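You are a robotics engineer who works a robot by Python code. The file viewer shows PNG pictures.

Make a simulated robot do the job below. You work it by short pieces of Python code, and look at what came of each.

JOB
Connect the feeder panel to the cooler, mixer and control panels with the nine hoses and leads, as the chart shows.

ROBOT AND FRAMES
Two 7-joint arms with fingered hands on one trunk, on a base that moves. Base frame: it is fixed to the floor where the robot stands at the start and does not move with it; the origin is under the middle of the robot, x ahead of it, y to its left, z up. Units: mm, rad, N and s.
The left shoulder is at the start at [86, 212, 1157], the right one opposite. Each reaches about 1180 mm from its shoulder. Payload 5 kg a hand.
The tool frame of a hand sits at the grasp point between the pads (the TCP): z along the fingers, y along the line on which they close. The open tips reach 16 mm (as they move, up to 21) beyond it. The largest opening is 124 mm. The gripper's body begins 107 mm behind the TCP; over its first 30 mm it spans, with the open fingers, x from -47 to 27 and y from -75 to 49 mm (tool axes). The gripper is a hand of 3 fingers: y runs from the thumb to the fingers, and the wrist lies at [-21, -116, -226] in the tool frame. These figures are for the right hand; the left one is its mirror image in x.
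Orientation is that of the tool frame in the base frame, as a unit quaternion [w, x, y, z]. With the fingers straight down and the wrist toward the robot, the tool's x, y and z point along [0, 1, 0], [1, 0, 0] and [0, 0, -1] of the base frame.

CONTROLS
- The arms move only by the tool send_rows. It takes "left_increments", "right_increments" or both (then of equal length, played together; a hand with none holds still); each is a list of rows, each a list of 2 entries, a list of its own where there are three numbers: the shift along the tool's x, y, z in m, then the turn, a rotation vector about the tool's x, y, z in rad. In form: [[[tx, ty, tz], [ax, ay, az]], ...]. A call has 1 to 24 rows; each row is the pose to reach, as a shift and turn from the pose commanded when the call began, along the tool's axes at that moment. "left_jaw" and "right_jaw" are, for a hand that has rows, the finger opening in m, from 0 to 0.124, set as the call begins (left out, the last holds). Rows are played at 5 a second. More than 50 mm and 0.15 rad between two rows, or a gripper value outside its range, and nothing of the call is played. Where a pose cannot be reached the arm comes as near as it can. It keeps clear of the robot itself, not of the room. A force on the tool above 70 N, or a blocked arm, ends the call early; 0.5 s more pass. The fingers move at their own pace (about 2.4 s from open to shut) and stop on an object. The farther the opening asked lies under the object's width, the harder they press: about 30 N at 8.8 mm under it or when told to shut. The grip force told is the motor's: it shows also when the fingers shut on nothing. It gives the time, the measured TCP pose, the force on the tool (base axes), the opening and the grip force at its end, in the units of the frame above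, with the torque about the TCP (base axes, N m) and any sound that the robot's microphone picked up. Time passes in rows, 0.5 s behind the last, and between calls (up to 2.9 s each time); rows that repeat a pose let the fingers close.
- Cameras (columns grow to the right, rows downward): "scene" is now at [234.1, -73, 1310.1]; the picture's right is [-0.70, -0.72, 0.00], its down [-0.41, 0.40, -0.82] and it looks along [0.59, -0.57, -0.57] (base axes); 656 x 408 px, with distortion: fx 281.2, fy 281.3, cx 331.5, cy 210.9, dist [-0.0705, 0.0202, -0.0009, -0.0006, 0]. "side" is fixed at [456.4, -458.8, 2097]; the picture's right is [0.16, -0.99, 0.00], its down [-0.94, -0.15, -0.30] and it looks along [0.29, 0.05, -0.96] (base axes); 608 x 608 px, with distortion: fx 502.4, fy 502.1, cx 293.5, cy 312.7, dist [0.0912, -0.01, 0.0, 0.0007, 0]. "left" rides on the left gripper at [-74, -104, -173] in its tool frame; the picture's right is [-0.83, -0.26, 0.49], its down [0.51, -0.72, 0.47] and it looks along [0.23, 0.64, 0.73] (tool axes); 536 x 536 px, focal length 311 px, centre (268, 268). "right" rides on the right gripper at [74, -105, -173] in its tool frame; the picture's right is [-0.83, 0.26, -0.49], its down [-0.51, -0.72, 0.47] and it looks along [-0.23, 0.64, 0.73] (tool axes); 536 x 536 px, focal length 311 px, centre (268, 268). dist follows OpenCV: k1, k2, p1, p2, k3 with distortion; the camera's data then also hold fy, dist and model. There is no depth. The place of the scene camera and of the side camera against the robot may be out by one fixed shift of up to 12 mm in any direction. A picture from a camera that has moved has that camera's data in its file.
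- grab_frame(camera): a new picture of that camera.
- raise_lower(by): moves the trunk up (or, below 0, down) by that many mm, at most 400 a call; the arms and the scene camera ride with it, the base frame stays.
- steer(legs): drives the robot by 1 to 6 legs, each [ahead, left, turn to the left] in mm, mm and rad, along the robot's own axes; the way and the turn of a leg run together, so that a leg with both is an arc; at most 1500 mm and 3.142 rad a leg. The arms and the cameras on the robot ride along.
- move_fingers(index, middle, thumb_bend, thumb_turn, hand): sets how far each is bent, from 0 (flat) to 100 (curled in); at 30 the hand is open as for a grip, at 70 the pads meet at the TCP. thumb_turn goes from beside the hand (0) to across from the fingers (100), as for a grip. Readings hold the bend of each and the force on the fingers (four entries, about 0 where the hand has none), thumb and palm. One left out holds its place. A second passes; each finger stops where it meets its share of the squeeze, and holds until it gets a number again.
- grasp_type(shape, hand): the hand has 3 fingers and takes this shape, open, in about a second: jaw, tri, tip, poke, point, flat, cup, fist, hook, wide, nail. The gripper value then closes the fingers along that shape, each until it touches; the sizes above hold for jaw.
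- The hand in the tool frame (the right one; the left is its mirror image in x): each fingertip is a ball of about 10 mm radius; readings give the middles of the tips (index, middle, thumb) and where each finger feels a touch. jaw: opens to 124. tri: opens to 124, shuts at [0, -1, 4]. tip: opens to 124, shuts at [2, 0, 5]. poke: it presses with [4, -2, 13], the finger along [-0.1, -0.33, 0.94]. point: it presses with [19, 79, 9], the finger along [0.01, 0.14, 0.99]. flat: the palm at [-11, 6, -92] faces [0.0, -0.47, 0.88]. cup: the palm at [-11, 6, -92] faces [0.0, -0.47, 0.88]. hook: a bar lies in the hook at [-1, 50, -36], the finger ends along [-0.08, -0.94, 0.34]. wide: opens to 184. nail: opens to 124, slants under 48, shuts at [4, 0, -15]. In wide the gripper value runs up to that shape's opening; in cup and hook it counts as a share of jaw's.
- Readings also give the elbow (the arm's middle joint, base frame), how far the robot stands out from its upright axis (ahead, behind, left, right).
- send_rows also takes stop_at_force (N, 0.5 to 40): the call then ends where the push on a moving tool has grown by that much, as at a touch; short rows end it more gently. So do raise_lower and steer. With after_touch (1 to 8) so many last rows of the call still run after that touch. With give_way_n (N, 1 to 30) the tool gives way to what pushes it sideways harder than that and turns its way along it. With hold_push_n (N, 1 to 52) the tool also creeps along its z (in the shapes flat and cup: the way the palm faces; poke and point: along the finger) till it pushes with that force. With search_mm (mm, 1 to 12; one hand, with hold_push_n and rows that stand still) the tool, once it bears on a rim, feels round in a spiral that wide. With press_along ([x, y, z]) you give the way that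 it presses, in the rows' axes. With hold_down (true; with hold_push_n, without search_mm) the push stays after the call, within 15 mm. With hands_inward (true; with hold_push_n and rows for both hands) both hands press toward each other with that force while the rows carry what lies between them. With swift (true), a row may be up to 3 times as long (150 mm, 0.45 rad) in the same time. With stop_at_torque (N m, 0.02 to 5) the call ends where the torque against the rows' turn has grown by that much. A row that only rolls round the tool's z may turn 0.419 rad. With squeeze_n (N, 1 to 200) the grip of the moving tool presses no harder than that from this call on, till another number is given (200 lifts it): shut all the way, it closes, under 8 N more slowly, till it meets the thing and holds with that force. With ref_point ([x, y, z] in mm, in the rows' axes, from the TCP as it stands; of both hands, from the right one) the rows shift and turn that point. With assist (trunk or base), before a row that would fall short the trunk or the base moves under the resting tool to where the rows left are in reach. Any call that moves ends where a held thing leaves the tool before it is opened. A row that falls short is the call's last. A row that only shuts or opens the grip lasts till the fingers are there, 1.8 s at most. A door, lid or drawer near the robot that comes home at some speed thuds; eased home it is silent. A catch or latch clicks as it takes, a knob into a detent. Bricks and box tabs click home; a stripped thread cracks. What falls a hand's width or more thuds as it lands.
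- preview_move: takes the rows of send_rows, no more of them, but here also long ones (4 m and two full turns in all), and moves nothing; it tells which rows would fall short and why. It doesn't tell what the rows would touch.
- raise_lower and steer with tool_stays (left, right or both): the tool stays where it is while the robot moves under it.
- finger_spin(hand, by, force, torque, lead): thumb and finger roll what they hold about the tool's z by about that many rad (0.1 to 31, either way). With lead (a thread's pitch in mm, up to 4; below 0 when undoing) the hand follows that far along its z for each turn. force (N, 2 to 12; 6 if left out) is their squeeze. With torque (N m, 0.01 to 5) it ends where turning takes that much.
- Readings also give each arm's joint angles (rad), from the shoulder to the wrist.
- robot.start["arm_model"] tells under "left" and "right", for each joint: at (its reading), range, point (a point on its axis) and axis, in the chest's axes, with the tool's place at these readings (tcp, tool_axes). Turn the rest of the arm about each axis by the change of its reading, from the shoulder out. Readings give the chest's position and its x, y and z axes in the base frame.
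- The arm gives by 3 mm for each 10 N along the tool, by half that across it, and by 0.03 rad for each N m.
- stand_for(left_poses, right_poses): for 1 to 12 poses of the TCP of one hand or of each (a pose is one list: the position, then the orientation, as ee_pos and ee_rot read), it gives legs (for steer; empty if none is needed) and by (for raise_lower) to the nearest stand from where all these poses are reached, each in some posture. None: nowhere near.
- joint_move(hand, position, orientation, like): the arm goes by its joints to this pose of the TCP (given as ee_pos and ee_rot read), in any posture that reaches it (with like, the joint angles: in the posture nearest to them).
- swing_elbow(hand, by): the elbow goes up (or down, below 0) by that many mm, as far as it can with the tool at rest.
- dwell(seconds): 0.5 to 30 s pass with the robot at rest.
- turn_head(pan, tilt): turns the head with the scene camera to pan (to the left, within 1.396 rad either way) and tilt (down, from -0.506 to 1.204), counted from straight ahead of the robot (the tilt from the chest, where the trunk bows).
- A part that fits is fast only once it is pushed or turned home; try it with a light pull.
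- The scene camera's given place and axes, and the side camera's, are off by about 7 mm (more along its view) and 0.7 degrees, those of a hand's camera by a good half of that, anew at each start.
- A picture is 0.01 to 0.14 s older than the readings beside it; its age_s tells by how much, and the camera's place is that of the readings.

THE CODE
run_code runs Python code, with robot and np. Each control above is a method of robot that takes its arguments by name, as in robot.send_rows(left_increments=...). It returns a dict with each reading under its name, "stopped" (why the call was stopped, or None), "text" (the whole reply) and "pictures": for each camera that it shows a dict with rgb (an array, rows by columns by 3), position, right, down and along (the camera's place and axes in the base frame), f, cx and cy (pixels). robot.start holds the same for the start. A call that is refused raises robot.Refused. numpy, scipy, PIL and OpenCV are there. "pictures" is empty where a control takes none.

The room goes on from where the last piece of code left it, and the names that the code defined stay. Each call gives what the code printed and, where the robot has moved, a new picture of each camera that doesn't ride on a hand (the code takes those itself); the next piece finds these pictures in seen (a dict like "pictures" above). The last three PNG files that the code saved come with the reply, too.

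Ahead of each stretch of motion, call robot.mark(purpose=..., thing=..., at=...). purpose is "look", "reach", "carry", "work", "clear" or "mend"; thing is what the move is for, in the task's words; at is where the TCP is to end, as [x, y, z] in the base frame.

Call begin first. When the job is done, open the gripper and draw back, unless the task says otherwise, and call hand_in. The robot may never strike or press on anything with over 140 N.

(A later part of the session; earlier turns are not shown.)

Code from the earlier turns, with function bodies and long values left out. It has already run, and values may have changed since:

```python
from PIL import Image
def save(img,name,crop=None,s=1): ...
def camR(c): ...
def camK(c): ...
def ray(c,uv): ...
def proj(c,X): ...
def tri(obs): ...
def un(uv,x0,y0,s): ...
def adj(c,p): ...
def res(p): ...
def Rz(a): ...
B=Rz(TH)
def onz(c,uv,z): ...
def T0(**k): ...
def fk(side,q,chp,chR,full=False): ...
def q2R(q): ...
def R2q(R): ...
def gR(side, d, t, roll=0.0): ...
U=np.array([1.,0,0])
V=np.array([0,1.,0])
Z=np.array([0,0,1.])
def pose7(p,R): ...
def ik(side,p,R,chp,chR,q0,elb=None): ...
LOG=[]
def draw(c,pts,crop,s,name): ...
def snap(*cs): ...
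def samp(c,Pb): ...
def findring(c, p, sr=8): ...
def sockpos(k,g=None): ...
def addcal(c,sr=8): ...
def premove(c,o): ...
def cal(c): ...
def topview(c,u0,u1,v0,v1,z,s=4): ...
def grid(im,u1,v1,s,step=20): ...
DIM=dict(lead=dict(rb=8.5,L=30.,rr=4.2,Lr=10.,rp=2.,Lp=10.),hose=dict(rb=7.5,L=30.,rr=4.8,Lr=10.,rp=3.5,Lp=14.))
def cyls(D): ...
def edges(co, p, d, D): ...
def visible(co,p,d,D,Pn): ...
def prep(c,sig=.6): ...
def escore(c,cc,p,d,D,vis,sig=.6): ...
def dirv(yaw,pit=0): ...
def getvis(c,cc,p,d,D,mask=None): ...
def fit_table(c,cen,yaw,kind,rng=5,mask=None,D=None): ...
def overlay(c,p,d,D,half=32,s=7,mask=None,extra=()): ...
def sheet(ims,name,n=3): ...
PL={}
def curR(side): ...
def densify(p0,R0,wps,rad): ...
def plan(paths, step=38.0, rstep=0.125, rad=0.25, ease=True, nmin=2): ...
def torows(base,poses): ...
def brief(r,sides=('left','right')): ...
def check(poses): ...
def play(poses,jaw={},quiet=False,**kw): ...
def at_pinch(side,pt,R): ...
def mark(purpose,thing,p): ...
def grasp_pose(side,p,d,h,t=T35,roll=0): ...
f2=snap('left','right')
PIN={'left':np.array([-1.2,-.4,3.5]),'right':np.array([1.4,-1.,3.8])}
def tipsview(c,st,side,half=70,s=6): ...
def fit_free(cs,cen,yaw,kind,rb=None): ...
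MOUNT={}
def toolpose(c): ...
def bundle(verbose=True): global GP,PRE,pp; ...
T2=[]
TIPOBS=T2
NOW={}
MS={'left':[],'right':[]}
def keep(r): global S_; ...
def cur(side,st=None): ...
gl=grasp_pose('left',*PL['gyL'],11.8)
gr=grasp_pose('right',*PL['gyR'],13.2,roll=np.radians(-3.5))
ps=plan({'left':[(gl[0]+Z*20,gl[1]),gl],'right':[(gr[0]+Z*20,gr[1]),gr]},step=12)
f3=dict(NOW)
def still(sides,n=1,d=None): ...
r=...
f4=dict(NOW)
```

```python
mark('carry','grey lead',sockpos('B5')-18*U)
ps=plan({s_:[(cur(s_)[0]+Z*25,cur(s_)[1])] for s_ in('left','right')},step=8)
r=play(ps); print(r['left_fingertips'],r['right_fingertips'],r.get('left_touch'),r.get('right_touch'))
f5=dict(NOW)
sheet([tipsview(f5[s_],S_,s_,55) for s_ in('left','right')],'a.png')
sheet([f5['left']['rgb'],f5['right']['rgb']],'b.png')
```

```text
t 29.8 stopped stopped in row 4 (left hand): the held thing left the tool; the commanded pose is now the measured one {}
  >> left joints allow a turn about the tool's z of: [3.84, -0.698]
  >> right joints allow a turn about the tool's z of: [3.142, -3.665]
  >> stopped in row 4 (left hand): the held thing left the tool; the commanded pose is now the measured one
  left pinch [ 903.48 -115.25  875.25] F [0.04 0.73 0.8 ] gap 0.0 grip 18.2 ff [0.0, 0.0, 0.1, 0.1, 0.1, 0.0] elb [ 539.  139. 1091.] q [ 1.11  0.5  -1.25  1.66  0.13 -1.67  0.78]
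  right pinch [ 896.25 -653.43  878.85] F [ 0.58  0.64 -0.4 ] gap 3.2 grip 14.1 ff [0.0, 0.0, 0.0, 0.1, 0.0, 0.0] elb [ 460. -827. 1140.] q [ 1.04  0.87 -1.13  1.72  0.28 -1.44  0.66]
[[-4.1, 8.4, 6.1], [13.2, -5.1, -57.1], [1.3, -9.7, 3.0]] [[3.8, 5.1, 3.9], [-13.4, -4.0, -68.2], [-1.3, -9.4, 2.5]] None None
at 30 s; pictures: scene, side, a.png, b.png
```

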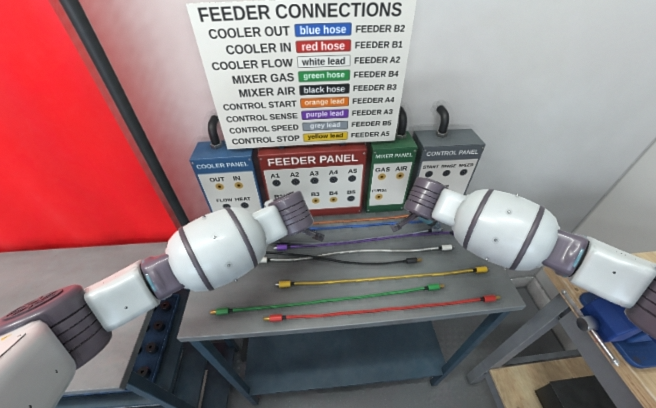

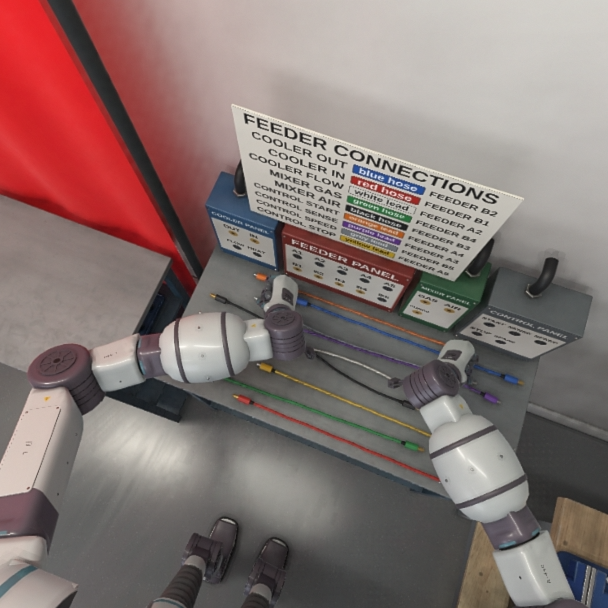

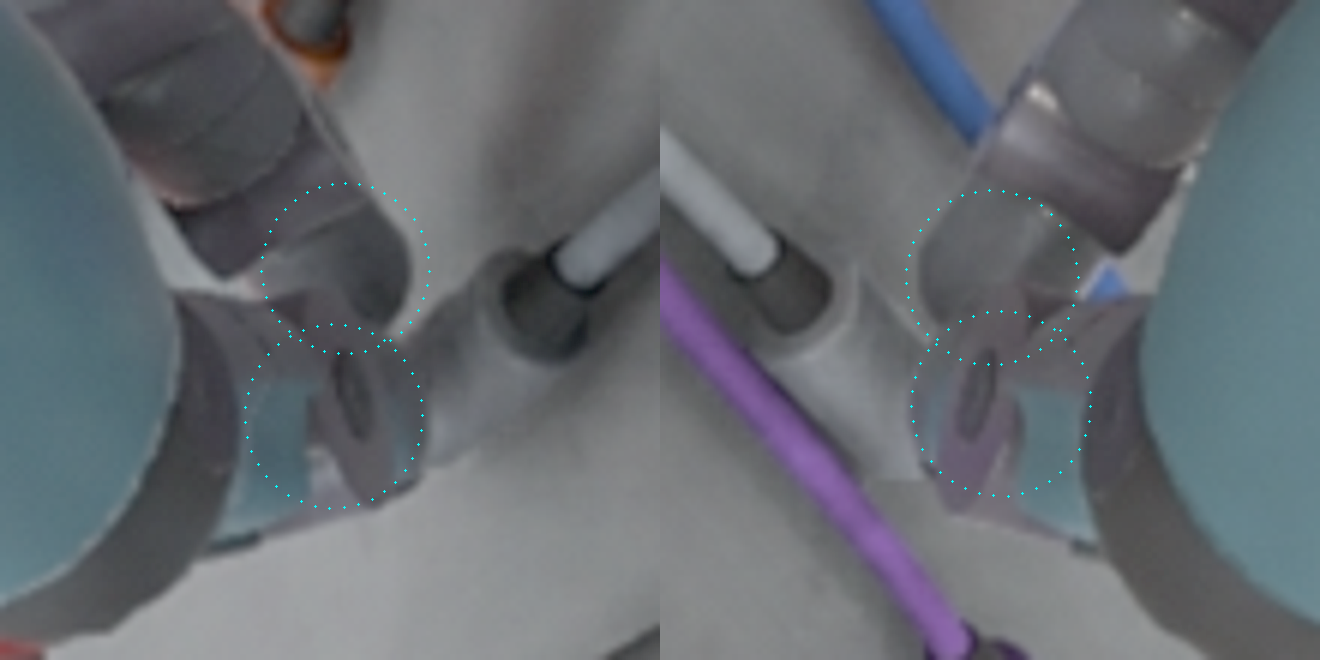

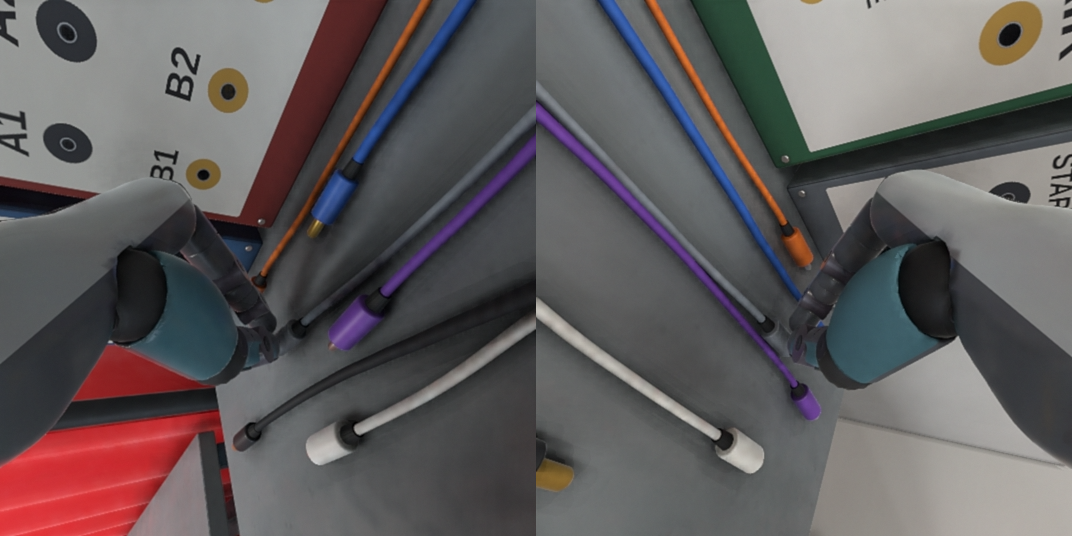

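```python
T22=np.radians(22)
mark('mend','grey lead',[900,-114,900])
ps=plan({'left':[at_pinch('left',[895,-114,900],gR('left',V,T22))],'right':[at_pinch('right',[890,-650,900],gR('right',-V,T22))]},step=15)
r=play(ps,jaw=dict(left=28,right=28))
r=keep(robot.grasp_type(shape='nail',hand='left')); r=keep(robot.grasp_type(shape='nail',hand='right'))
print(r['left_fingertips'],r['right_fingertips'],r['left_finger_gap'])
f6=dict(NOW)
r=keep(robot.send_rows(**still(('left','right'),1),left_jaw=.026,right_jaw=.026)); brief(r)
print(r['left_fingertips'],r['right_fingertips'],r['left_bend'])
f7=dict(NOW)
sheet([tipsview(f7[s_],S_,s_,80,5) for s_ in('left','right')],'a.png')
Image.fromarray(grid(topview(f6['right'],800,1000,-790,-510,855,5),1000,-510,5)).save('b.png')
```

```text
t 31.1 stopped None {}
  >> left joints allow a turn about the tool's z of: [3.84, -0.698]
  >> right joints allow a turn about the tool's z of: [1.222, -3.665]
  left pinch [ 894.38 -114.01  900.68] F [-0.45 -0.3  -0.5 ] gap 29.6 grip 0.0 ff [0.0, 0.0, 0.0, 0.0, 0.0, 0.0] elb [ 513.  175. 1091.] q [ 1.06  0.58 -1.11  1.76  0.27 -1.58  0.82]
  right pinch [ 888.64 -649.63  899.46] F [ 0.59  0.13 -0.9 ] gap 26.8 grip 0.1 ff [0.0, 0.1, 0.0, 0.0, 0.0, 0.1] elb [ 429. -857. 1156.] q [ 0.99  0.96 -1.03  1.8   0.42 -1.3   0.73]
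[[-1.9, 66.3, 4.4], [13.4, -4.6, -56.4], [0.0, -72.3, 2.5]] [[-0.1, 70.4, 3.6], [-13.2, -4.3, -57.0], [0.0, -71.0, 2.0]] 112.7
t 35.8 stopped None {}
  >> left joints allow a turn about the tool's z of: [3.84, -0.698]
  >> right joints allow a turn about the tool's z of: [1.222, -3.665]
  left pinch [ 894.51 -113.92  900.75] F [-0.91 -0.51 -0.3 ] gap 26.4 grip 0.1 ff [0.0, 0.0, 0.0, 0.1, 0.0, 0.1] elb [ 518.  174. 1090.] q [ 1.06  0.58 -1.11  1.76  0.27 -1.58  0.82]
  right pinch [ 888.78 -649.8   899.66] F [-0.1  -0.02 -0.6 ] gap 27.0 grip 0.0 ff [0.0, 0.0, 0.0, 0.0, 0.0, 0.0] elb [ 429. -857. 1156.] q [ 0.99  0.96 -1.03  1.8   0.42 -1.3   0.73]
[[-4.9, 23.7, -13.5], [12.9, -3.8, -55.7], [-3.0, -23.4, -16.5]] [[4.8, 23.0, -14.6], [-13.2, -4.3, -57.0], [2.8, -22.8, -17.7]] [71.0, 93.0, 50.0, 100.0]
at 36 s; pictures: scene, side, a.png, b.png
```

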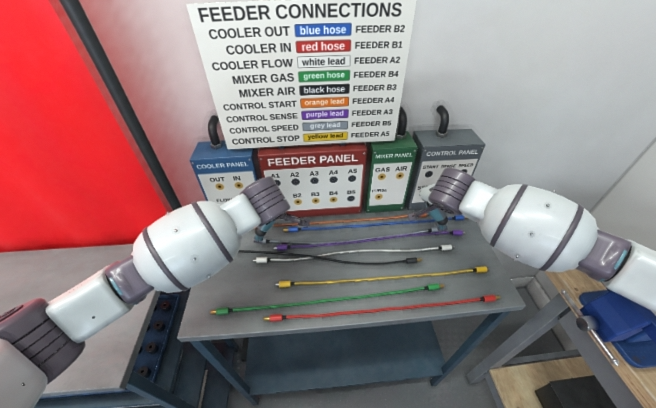

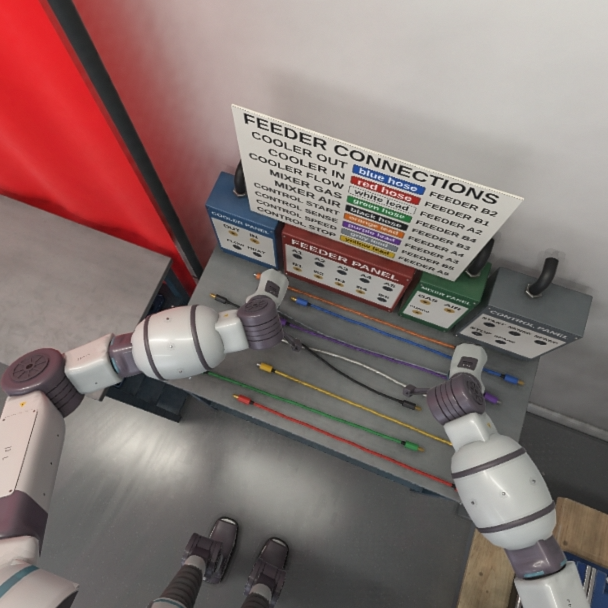

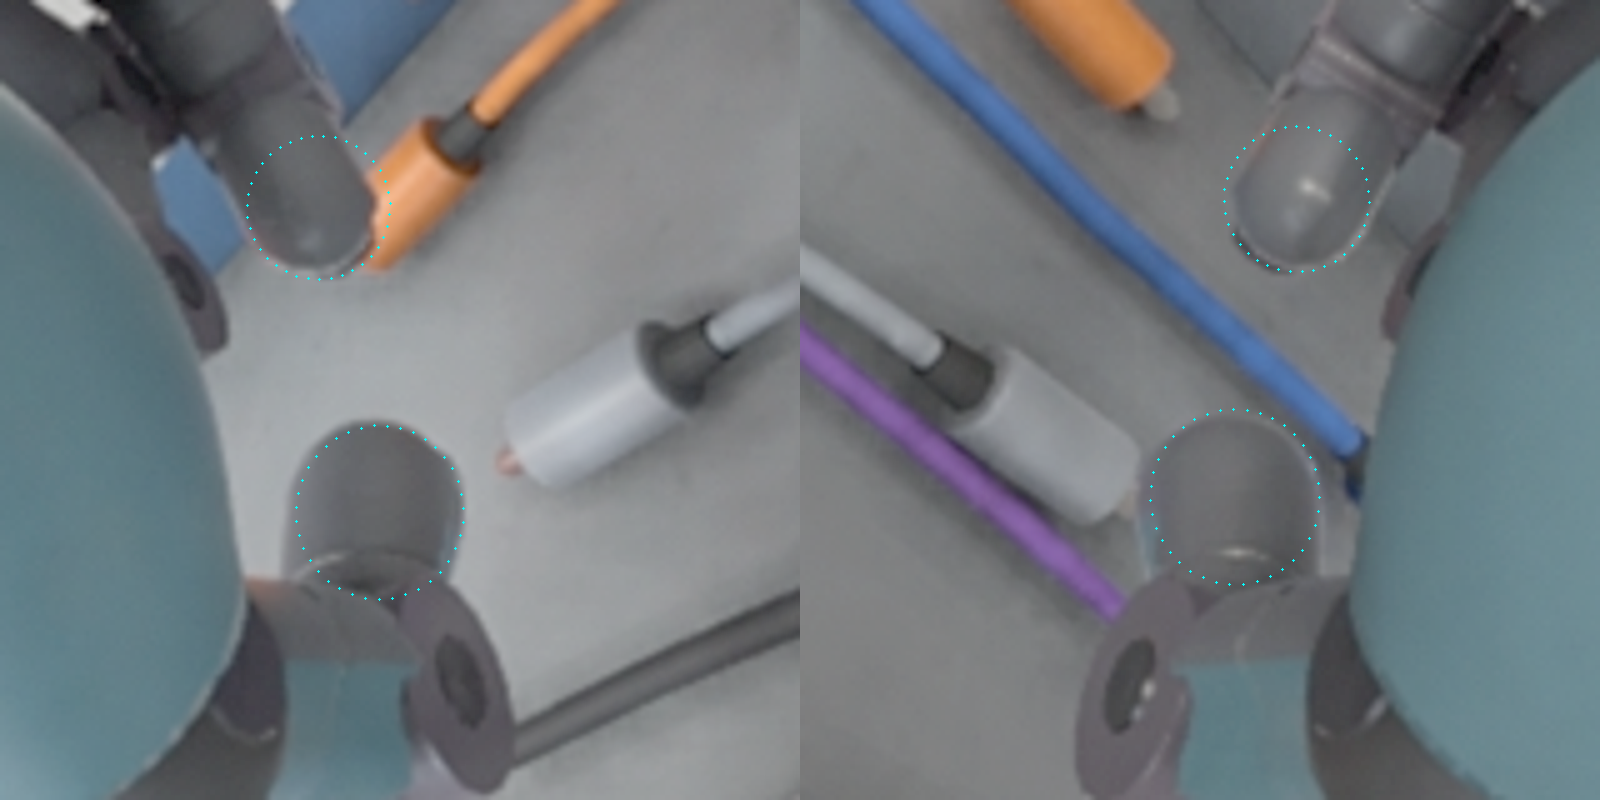

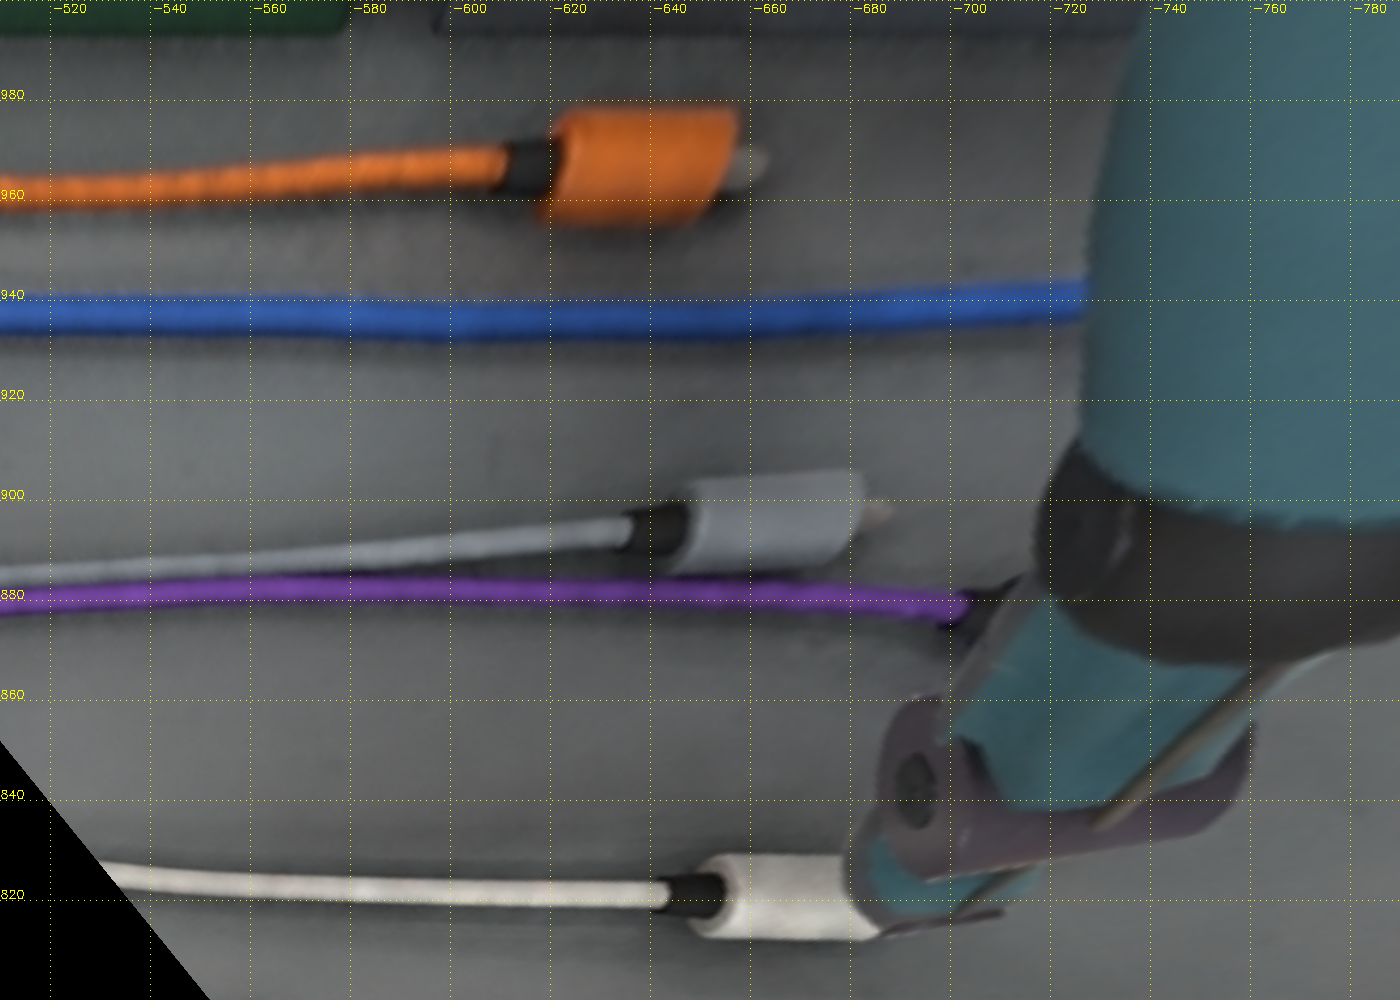

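```python
for s_,pts in (('left',dict(ipface=(460,682,-14),tip=(380,508,-3))),('right',dict(ipface=(1130-800,685,14),tip=(1232-800,497,3)))):
    c=f7[s_]; cc=cal(c); p,R=toolpose(c); ctr=np.round(proj(cc,B@(p+R@PIN[s_]))[0]).astype(int)-80
    for k,(a,b,xx) in pts.items():
        o,d=ray(cc,un((a,b),ctr[0],ctr[1],5)); o=R.T@(B.T@o-p); d=R.T@B.T@d
        print(s_,k,o+d*(xx-o[0])/d[0])
for n in('left','right'): print(addcal(f6[n]))
ims=[]
for k,n in(('gyL','left'),('gyR','right')):
    p,d=PL[k]
    for c in (f6[n],f7[n]):
        p,d,sc_=fit_table(c,p-15*d,np.arctan2(d[1],d[0]),'lead',4,D=dict(DIM['lead'],rb=7.6)); print(k,p-15*d,d); ims.append(overlay(c,p,d,dict(DIM['lead'],rb=7.6),36,8))
    PL[k]=(p,d)
sheet(ims,'a.png',2)
sheet([np.array(Image.fromarray(f7[s_]['rgb']).resize((800,800),Image.BICUBIC)) for s_ in('left','right')],'b.png')
save(seen['scene']['rgb'],'c.png',(220,170,480,270),6)
```

```text
left ipface [-14.   -52.13 -32.39]
left tip [ -3.   -22.95 -16.19]
right ipface [ 14.   -53.21 -31.  ]
right tip [  3.   -23.1  -17.54]
['A1', 'B1', 'B2']
['AIR', 'PURGE']
gyL [ 900.3  -113.97  857.6 ] [0.15 0.99 0.  ]
gyL [ 900.25 -114.    857.6 ] [0.15 0.99 0.  ]
gyR [ 893.81 -657.74  857.6 ] [ 0.07 -1.    0.  ]
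gyR [ 893.64 -657.74  857.6 ] [ 0.06 -1.    0.  ]
at 36 s; pictures: a.png, b.png, c.png
```

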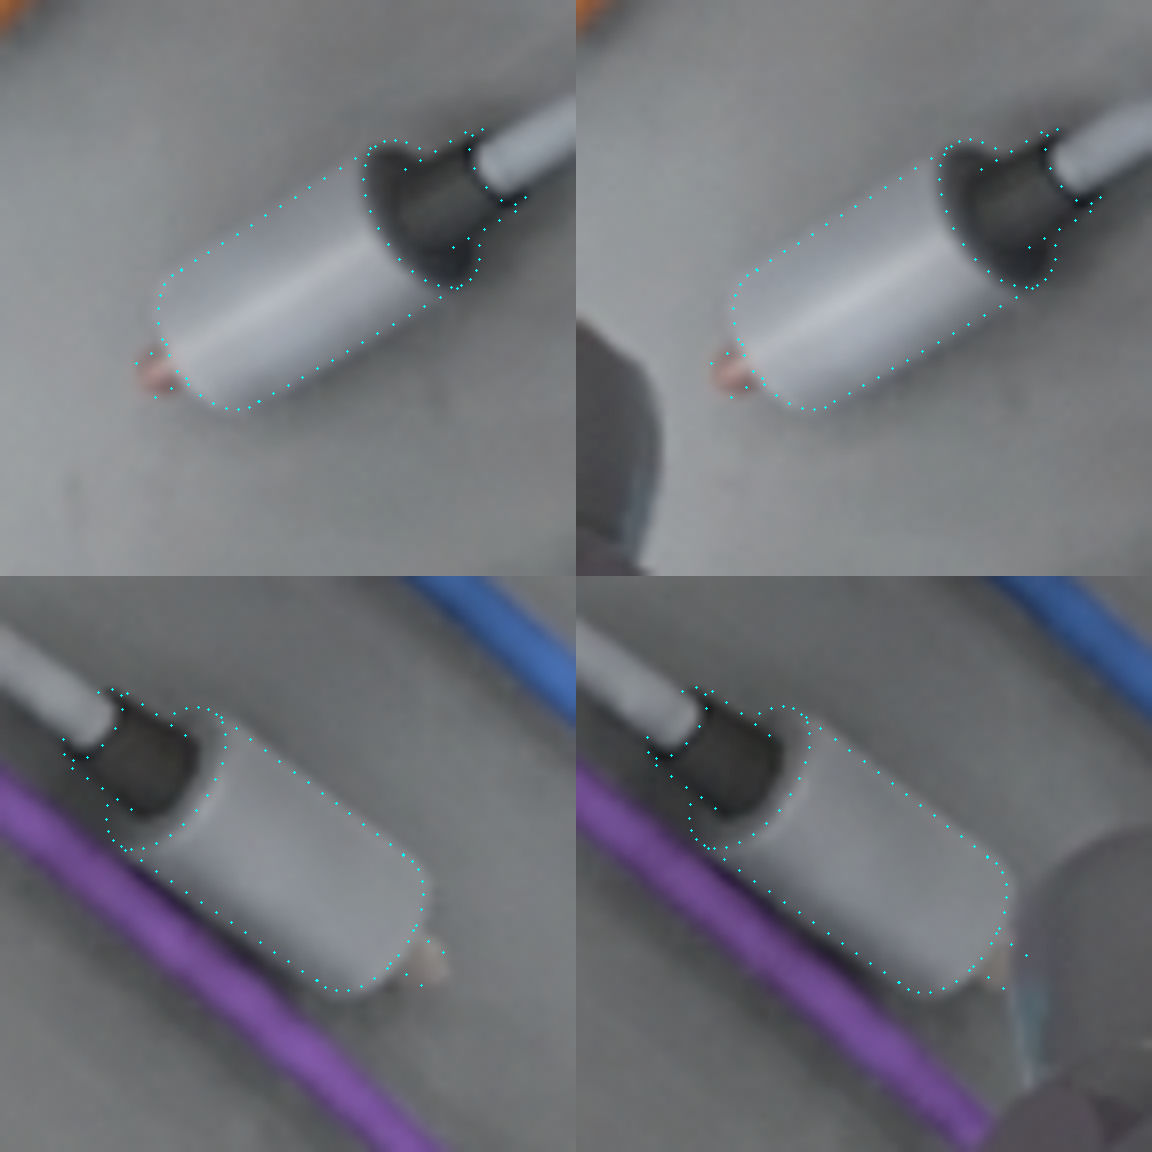

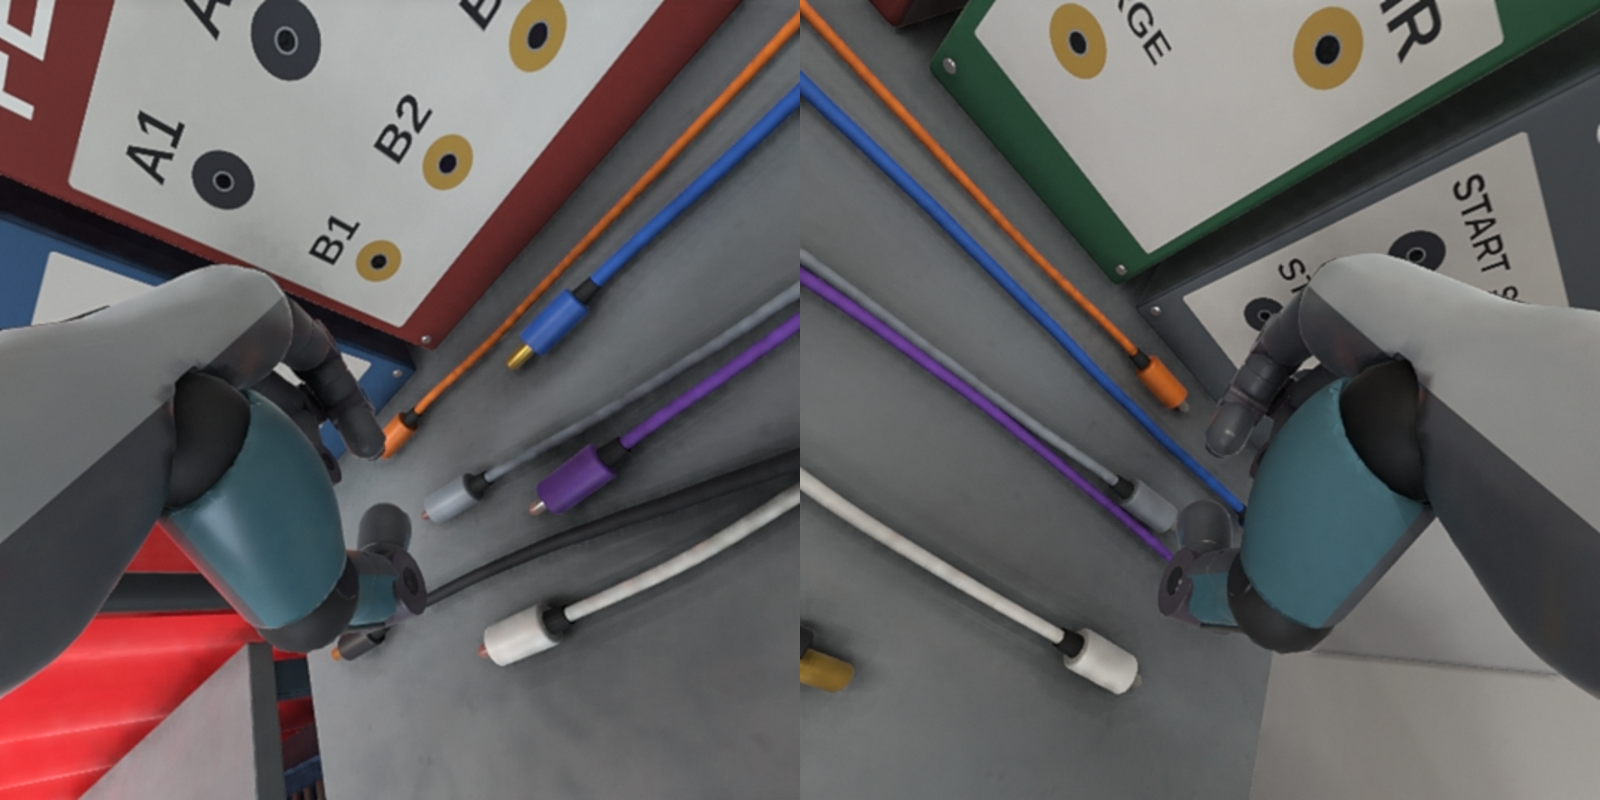

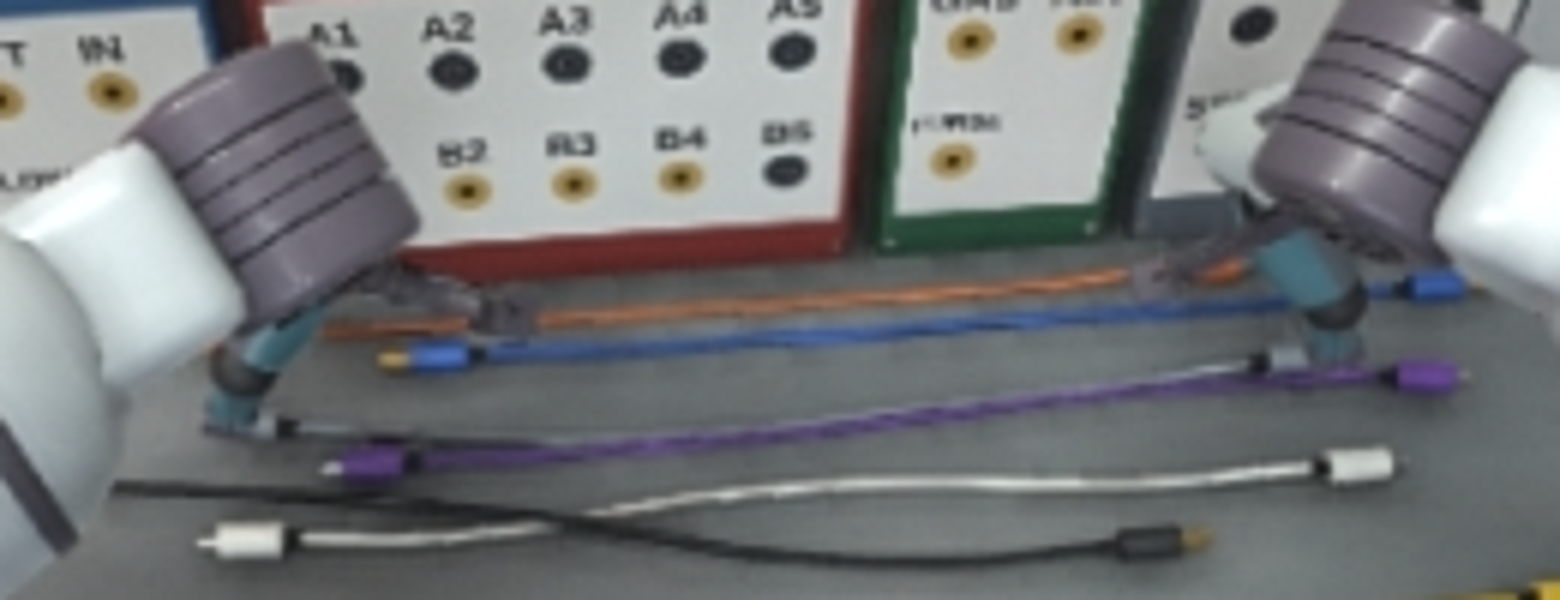

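```python
PIN={'left':np.array([-3.9,0,-15.]),'right':np.array([3.8,0,-16.])}
ZT=851.
gl=grasp_pose('left',*PL['gyL'],18,t=T22)
mark('reach','grey lead',gl[0])
ps=plan({'left':[(gl[0]+Z*16,gl[1]),gl]},step=14)
r=play(ps,stop_at_force=4)
def along(side,d): return [float(a) for a in cur(side)[1].T@np.array(d,float)]
r=keep(robot.send_rows(**still(('left',),4),hold_push_n=3,press_along=along('left',-Z))); brief(r,['left']); print(r['left_fingertips'],r.get('left_touch'))
f8=dict(NOW)
sheet([overlay(f8['left'],*PL['gyL'],DIM['lead'],55,8)],'a.png')
```

```text
t 38.3 stopped None {}
  >> left joints allow a turn about the tool's z of: [3.665, -2.443]
  left pinch [ 899.41 -116.21  869.31] F [-0.04  0.2   0.1 ] gap 26.4 grip 0.0 ff [0.0, 0.0, 0.0, 0.0, 0.0, 0.0] elb [ 498.  189. 1083.] q [ 1.03  0.61 -1.15  1.72  0.26 -1.39  0.74]
t 39.4 stopped None {}
  >> left joints allow a turn about the tool's z of: [3.665, -2.443]
  left pinch [ 899.66 -116.77  863.87] F [ 0.15 -0.68 -0.8 ] gap 26.4 grip 0.0 ff [0.0, 0.0, 0.0, 0.0, 0.0, 0.0] elb [ 497.  191. 1083.] q [ 1.02  0.61 -1.15  1.72  0.26 -1.38  0.74]
[[-4.9, 23.7, -13.5], [12.9, -3.8, -55.7], [-3.0, -23.4, -16.5]] None
at 39 s; pictures: scene, side, a.png
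```

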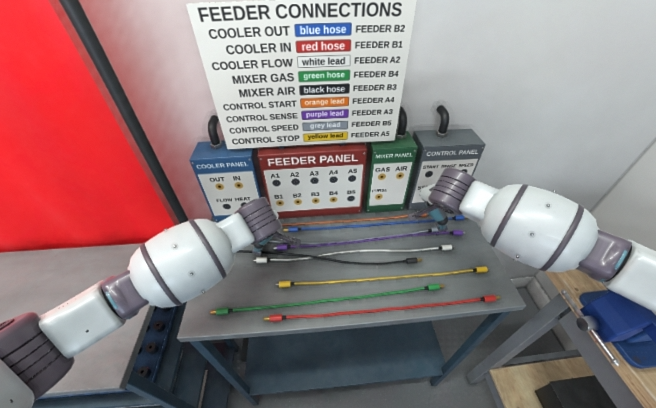

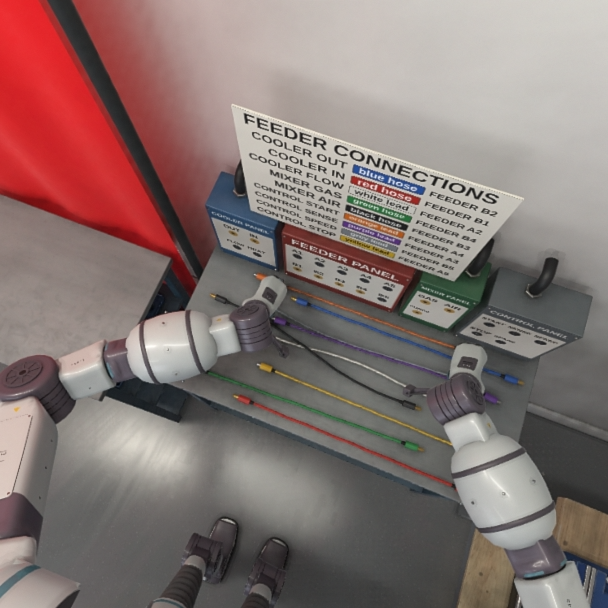

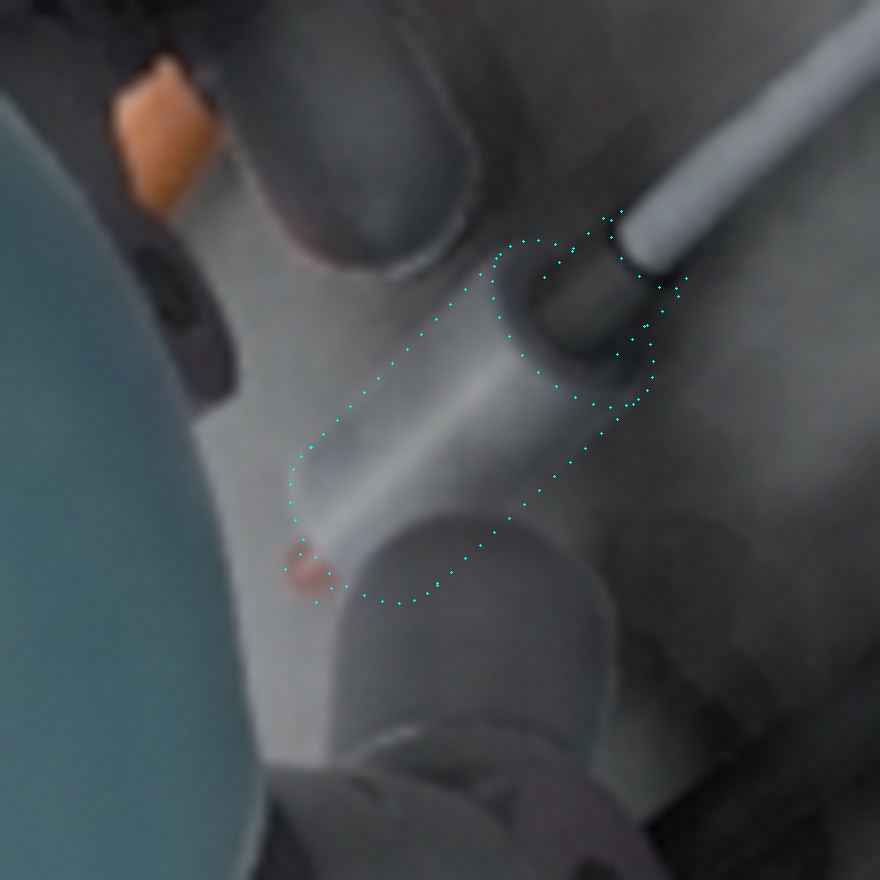

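```python
r=keep(robot.send_rows(**still(('left',),5),hold_push_n=3,press_along=along('left',-Z))); brief(r,['left']); print(r['left_fingertips'],r.get('left_touch'),r['left_mean force'])
p,R=cur('left'); print([p+R@np.array(t) for t in r['left_fingertips']])
```

```text
t 40.5 stopped None {}
  >> left joints allow a turn about the tool's z of: [3.665, -2.443]
  left pinch [ 899.74 -116.58  861.32] F [1.82 0.09 2.7 ] gap 26.6 grip 0.0 ff [2.8, 0.1, 0.1, 0.0, 0.1, 0.0] elb [ 495.  188. 1081.] q [ 1.02  0.61 -1.15  1.72  0.25 -1.38  0.75]
[[-5.0, 22.7, -14.9], [12.9, -3.8, -55.7], [-3.0, -23.4, -16.5]] [[-9.2, 17.3, -4.6], None, None] [0.39, -0.11, 1.73]
[array([ 922.05, -120.87,  860.89]), array([ 895.92, -115.5 ,  905.33]), array([ 876.62, -112.88,  862.97])]
at 41 s; pictures: scene, side
```

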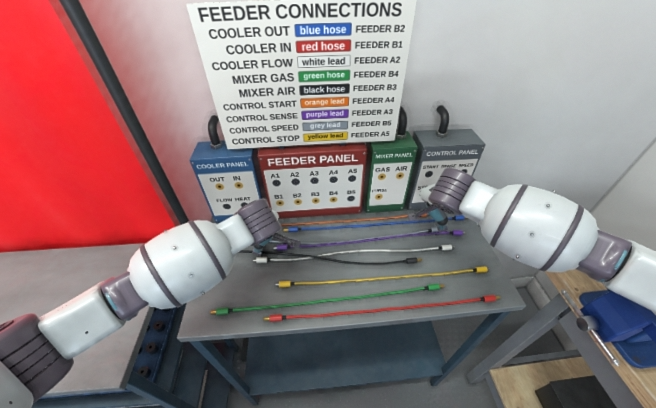

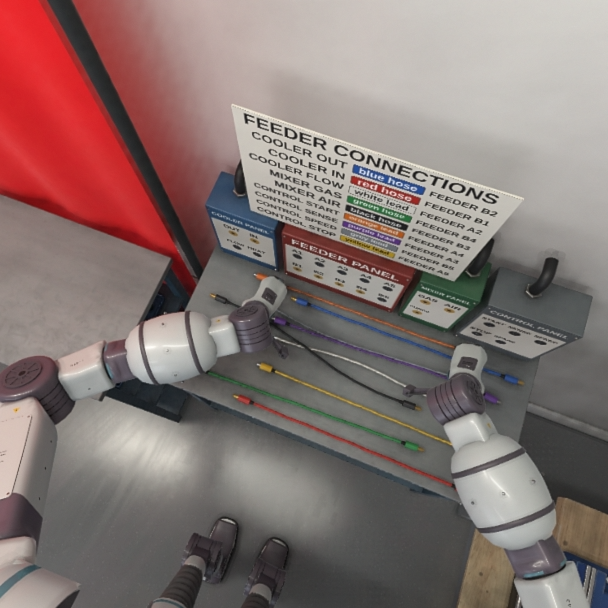

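```python
ZT=850.
r=keep(robot.send_rows(**still(('left',),6),left_jaw=0,squeeze_n=5,hold_push_n=3,press_along=along('left',-Z))); brief(r,['left']); print(r['left_fingertips'],r.get('left_touch'),r['left_mean force'],r['left_bend'])
def tips(side):
    p,R=cur(side); print(' tips',side,[p+R@np.array(S_[side+'_fingertips'][i]) for i in(0,2)],'touch',[None if t is None else p+R@np.array(t) for t in (S_.get(side+'_touch') or [])])
tips('left')
f9=dict(NOW)
sheet([overlay(f9['left'],*PL['gyL'],DIM['lead'],55,8)],'a.png')
```

```text
t 42.9 stopped None {}
  >> left joints allow a turn about the tool's z of: [3.665, -2.443]
  left pinch [ 898.63 -115.63  862.09] F [ 0.54 -0.6   3.4 ] gap 9.2 grip 5.1 ff [6.3, 0.1, 0.0, 0.0, 3.3, 0.1] elb [ 496.  188. 1083.] q [ 1.02  0.61 -1.15  1.72  0.25 -1.38  0.75]
[[-5.8, 12.5, -14.2], [12.9, -3.5, -65.0], [-3.5, -17.1, -16.7]] [[-7.8, 6.1, -9.7], None, [-3.3, -10.4, -13.4]] [0.29, -0.2, 3.11] [74.0, 98.0, 50.0, 100.0]
 tips left [array([ 910.79, -118.89,  860.66]), array([ 881.67, -113.42,  863.79])] touch [array([ 904.44, -118.15,  855.73]), None, array([ 888.5 , -112.99,  860.81])]
at 43 s; pictures: scene, side, a.png
```

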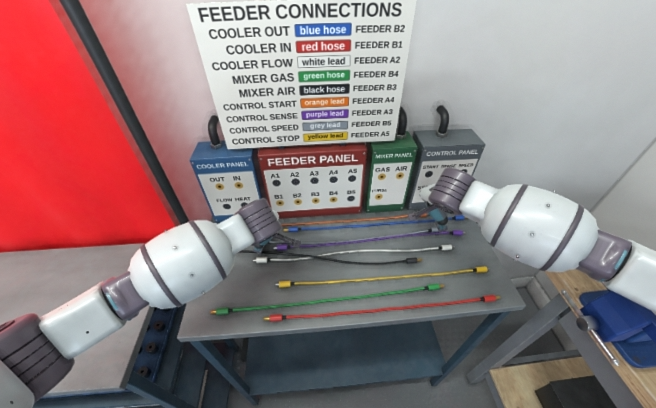

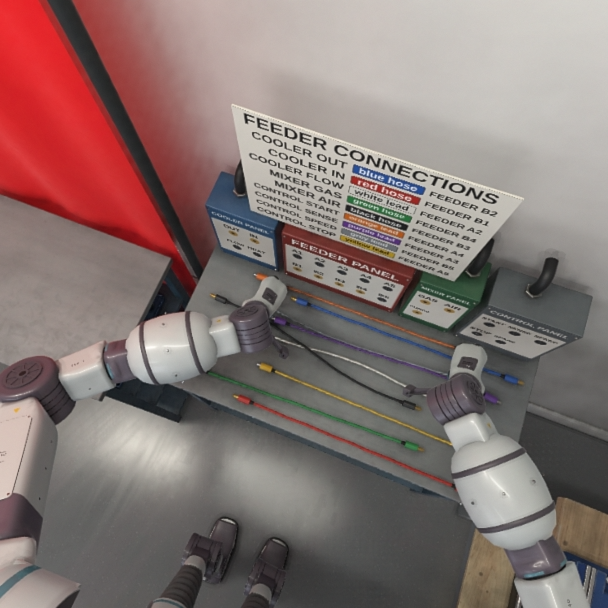

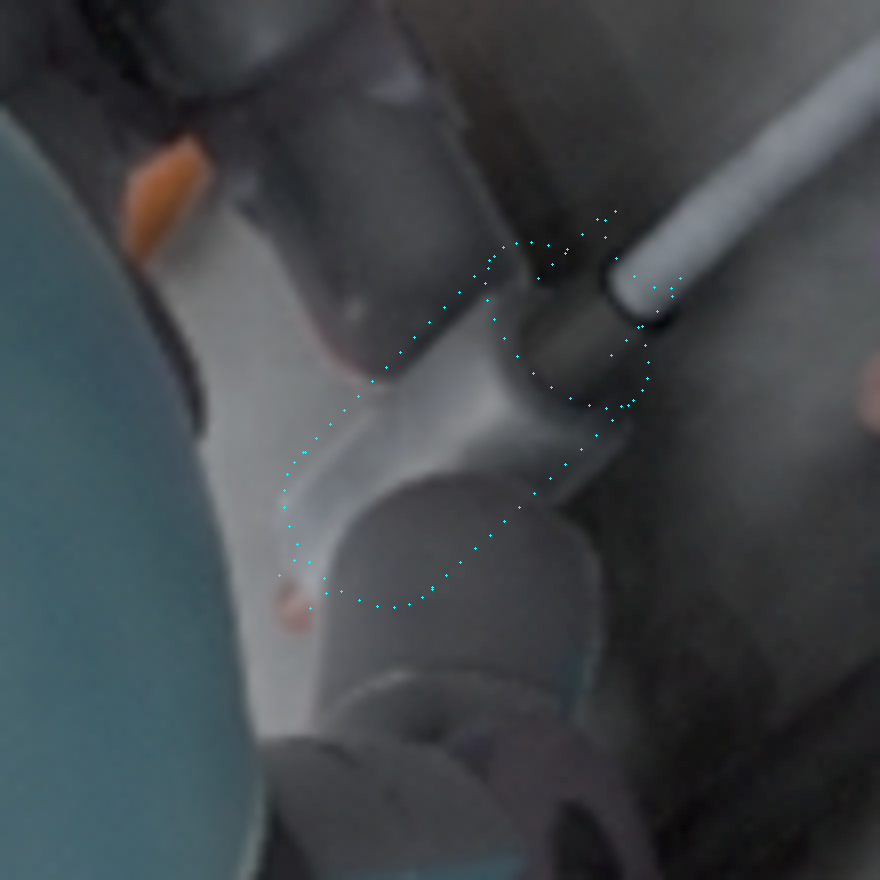

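```python
mark('carry','grey lead',sockpos('B5')-18*U)
p,R=cur('left')
r=play({'left':[(p+Z*h,R) for h in(6,14,22,24)]}); print(r['left_fingertips'],r.get('left_touch'),r['left_bend']); tips('left')
f10=dict(NOW)
sheet([tipsview(f10['left'],S_,'left',55,8)],'a.png')
```

```text
t 44.5 stopped None {}
  >> left joints allow a turn about the tool's z of: [3.665, -2.269]
  left pinch [ 899.21 -116.39  884.4 ] F [-0.42  0.52  0.6 ] gap 7.8 grip 3.2 ff [3.2, 0.0, 0.1, 0.0, 2.9, 0.0] elb [ 497.  190. 1086.] q [ 1.03  0.62 -1.13  1.74  0.27 -1.41  0.73]
[[-5.8, 12.5, -14.2], [12.9, -3.5, -65.0], [-3.5, -17.1, -16.7]] [[-5.4, 4.5, -13.4], None, [-3.6, -9.7, -12.1]] [74.0, 98.0, 50.0, 100.0]
 tips left [array([ 911.36, -119.65,  882.97]), array([ 882.25, -114.17,  886.1 ])] touch [array([ 903.55, -117.82,  882.36]), None, array([ 889.81, -113.63,  881.81])]
at 45 s; pictures: scene, side, a.png
```

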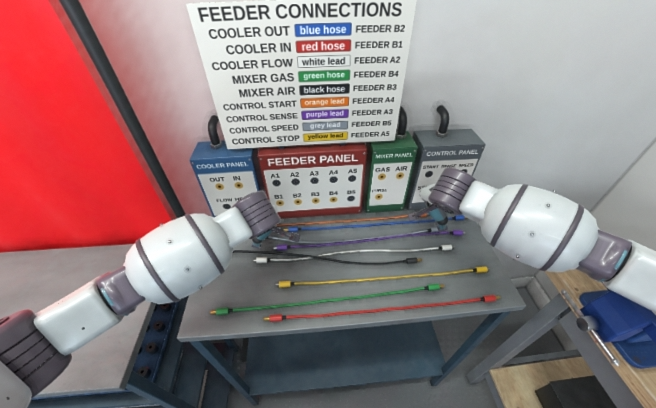

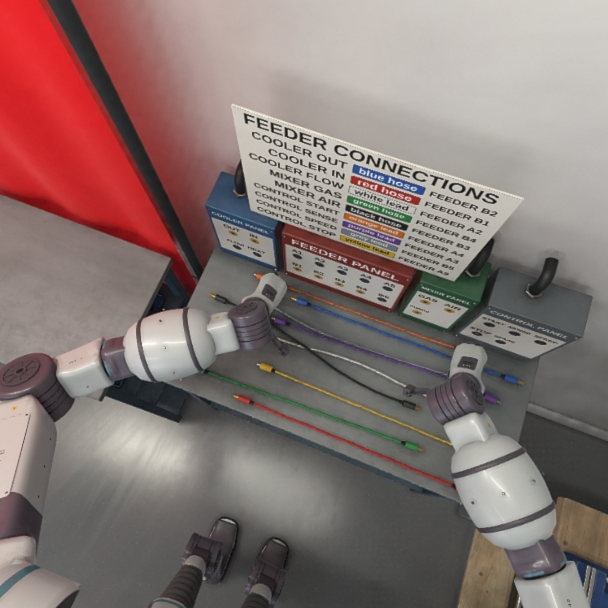

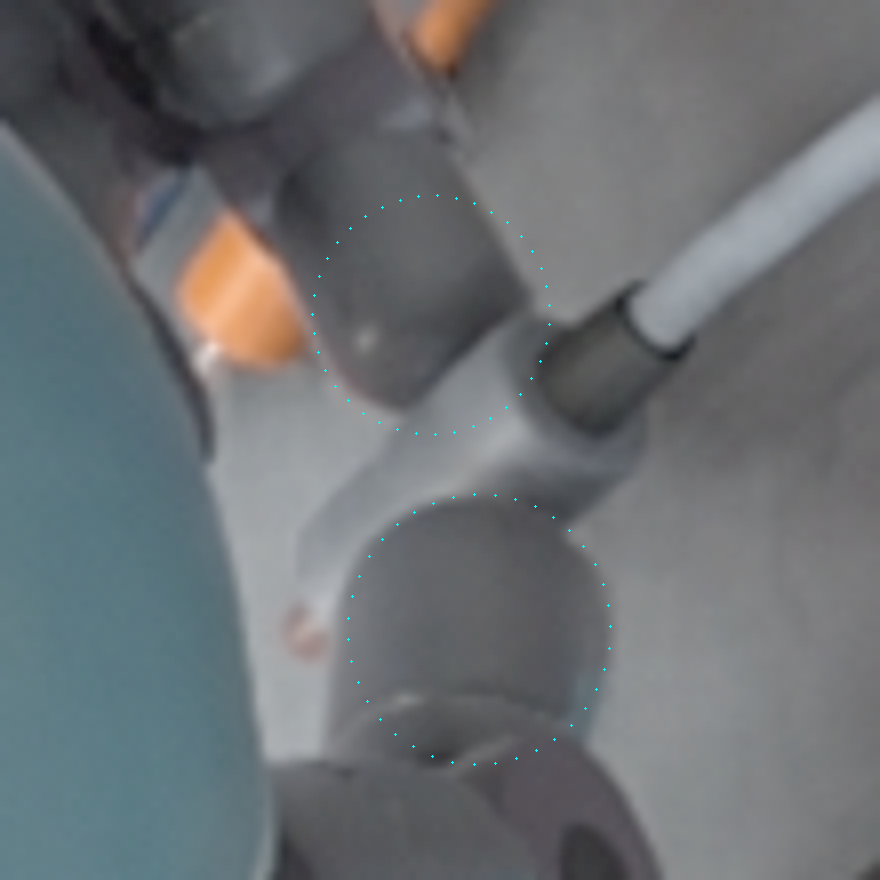

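```python
r=keep(robot.send_rows(**still(('left',),4),left_jaw=0,squeeze_n=15)); brief(r,['left']); print(r['left_fingertips'],r.get('left_touch'),r['left_bend']); tips('left')
f11=dict(NOW)
sheet([tipsview(f11['left'],S_,'left',55,8)],'a.png')
```

```text
t 45.4 stopped None {}
  >> left joints allow a turn about the tool's z of: [3.665, -2.269]
  left pinch [ 899.12 -116.53  884.17] F [ 0.13 -0.59 -1.  ] gap 7.5 grip 6.5 ff [6.2, 0.0, 0.0, 0.0, 5.7, 0.1] elb [ 497.  190. 1086.] q [ 1.03  0.62 -1.13  1.74  0.27 -1.41  0.73]
[[-5.8, 12.5, -14.2], [12.9, -2.7, -69.7], [-3.5, -16.8, -15.9]] [[-3.6, 6.5, -12.0], None, [-3.1, -9.1, -12.4]] [74.0, 100.0, 50.0, 100.0]
 tips left [array([ 911.28, -119.79,  882.74]), array([ 882.5 , -114.06,  885.14])] touch [array([ 905.76, -116.09,  881.51]), None, array([ 890.37, -113.51,  882.05])]
at 45 s; pictures: scene, side, a.png
```

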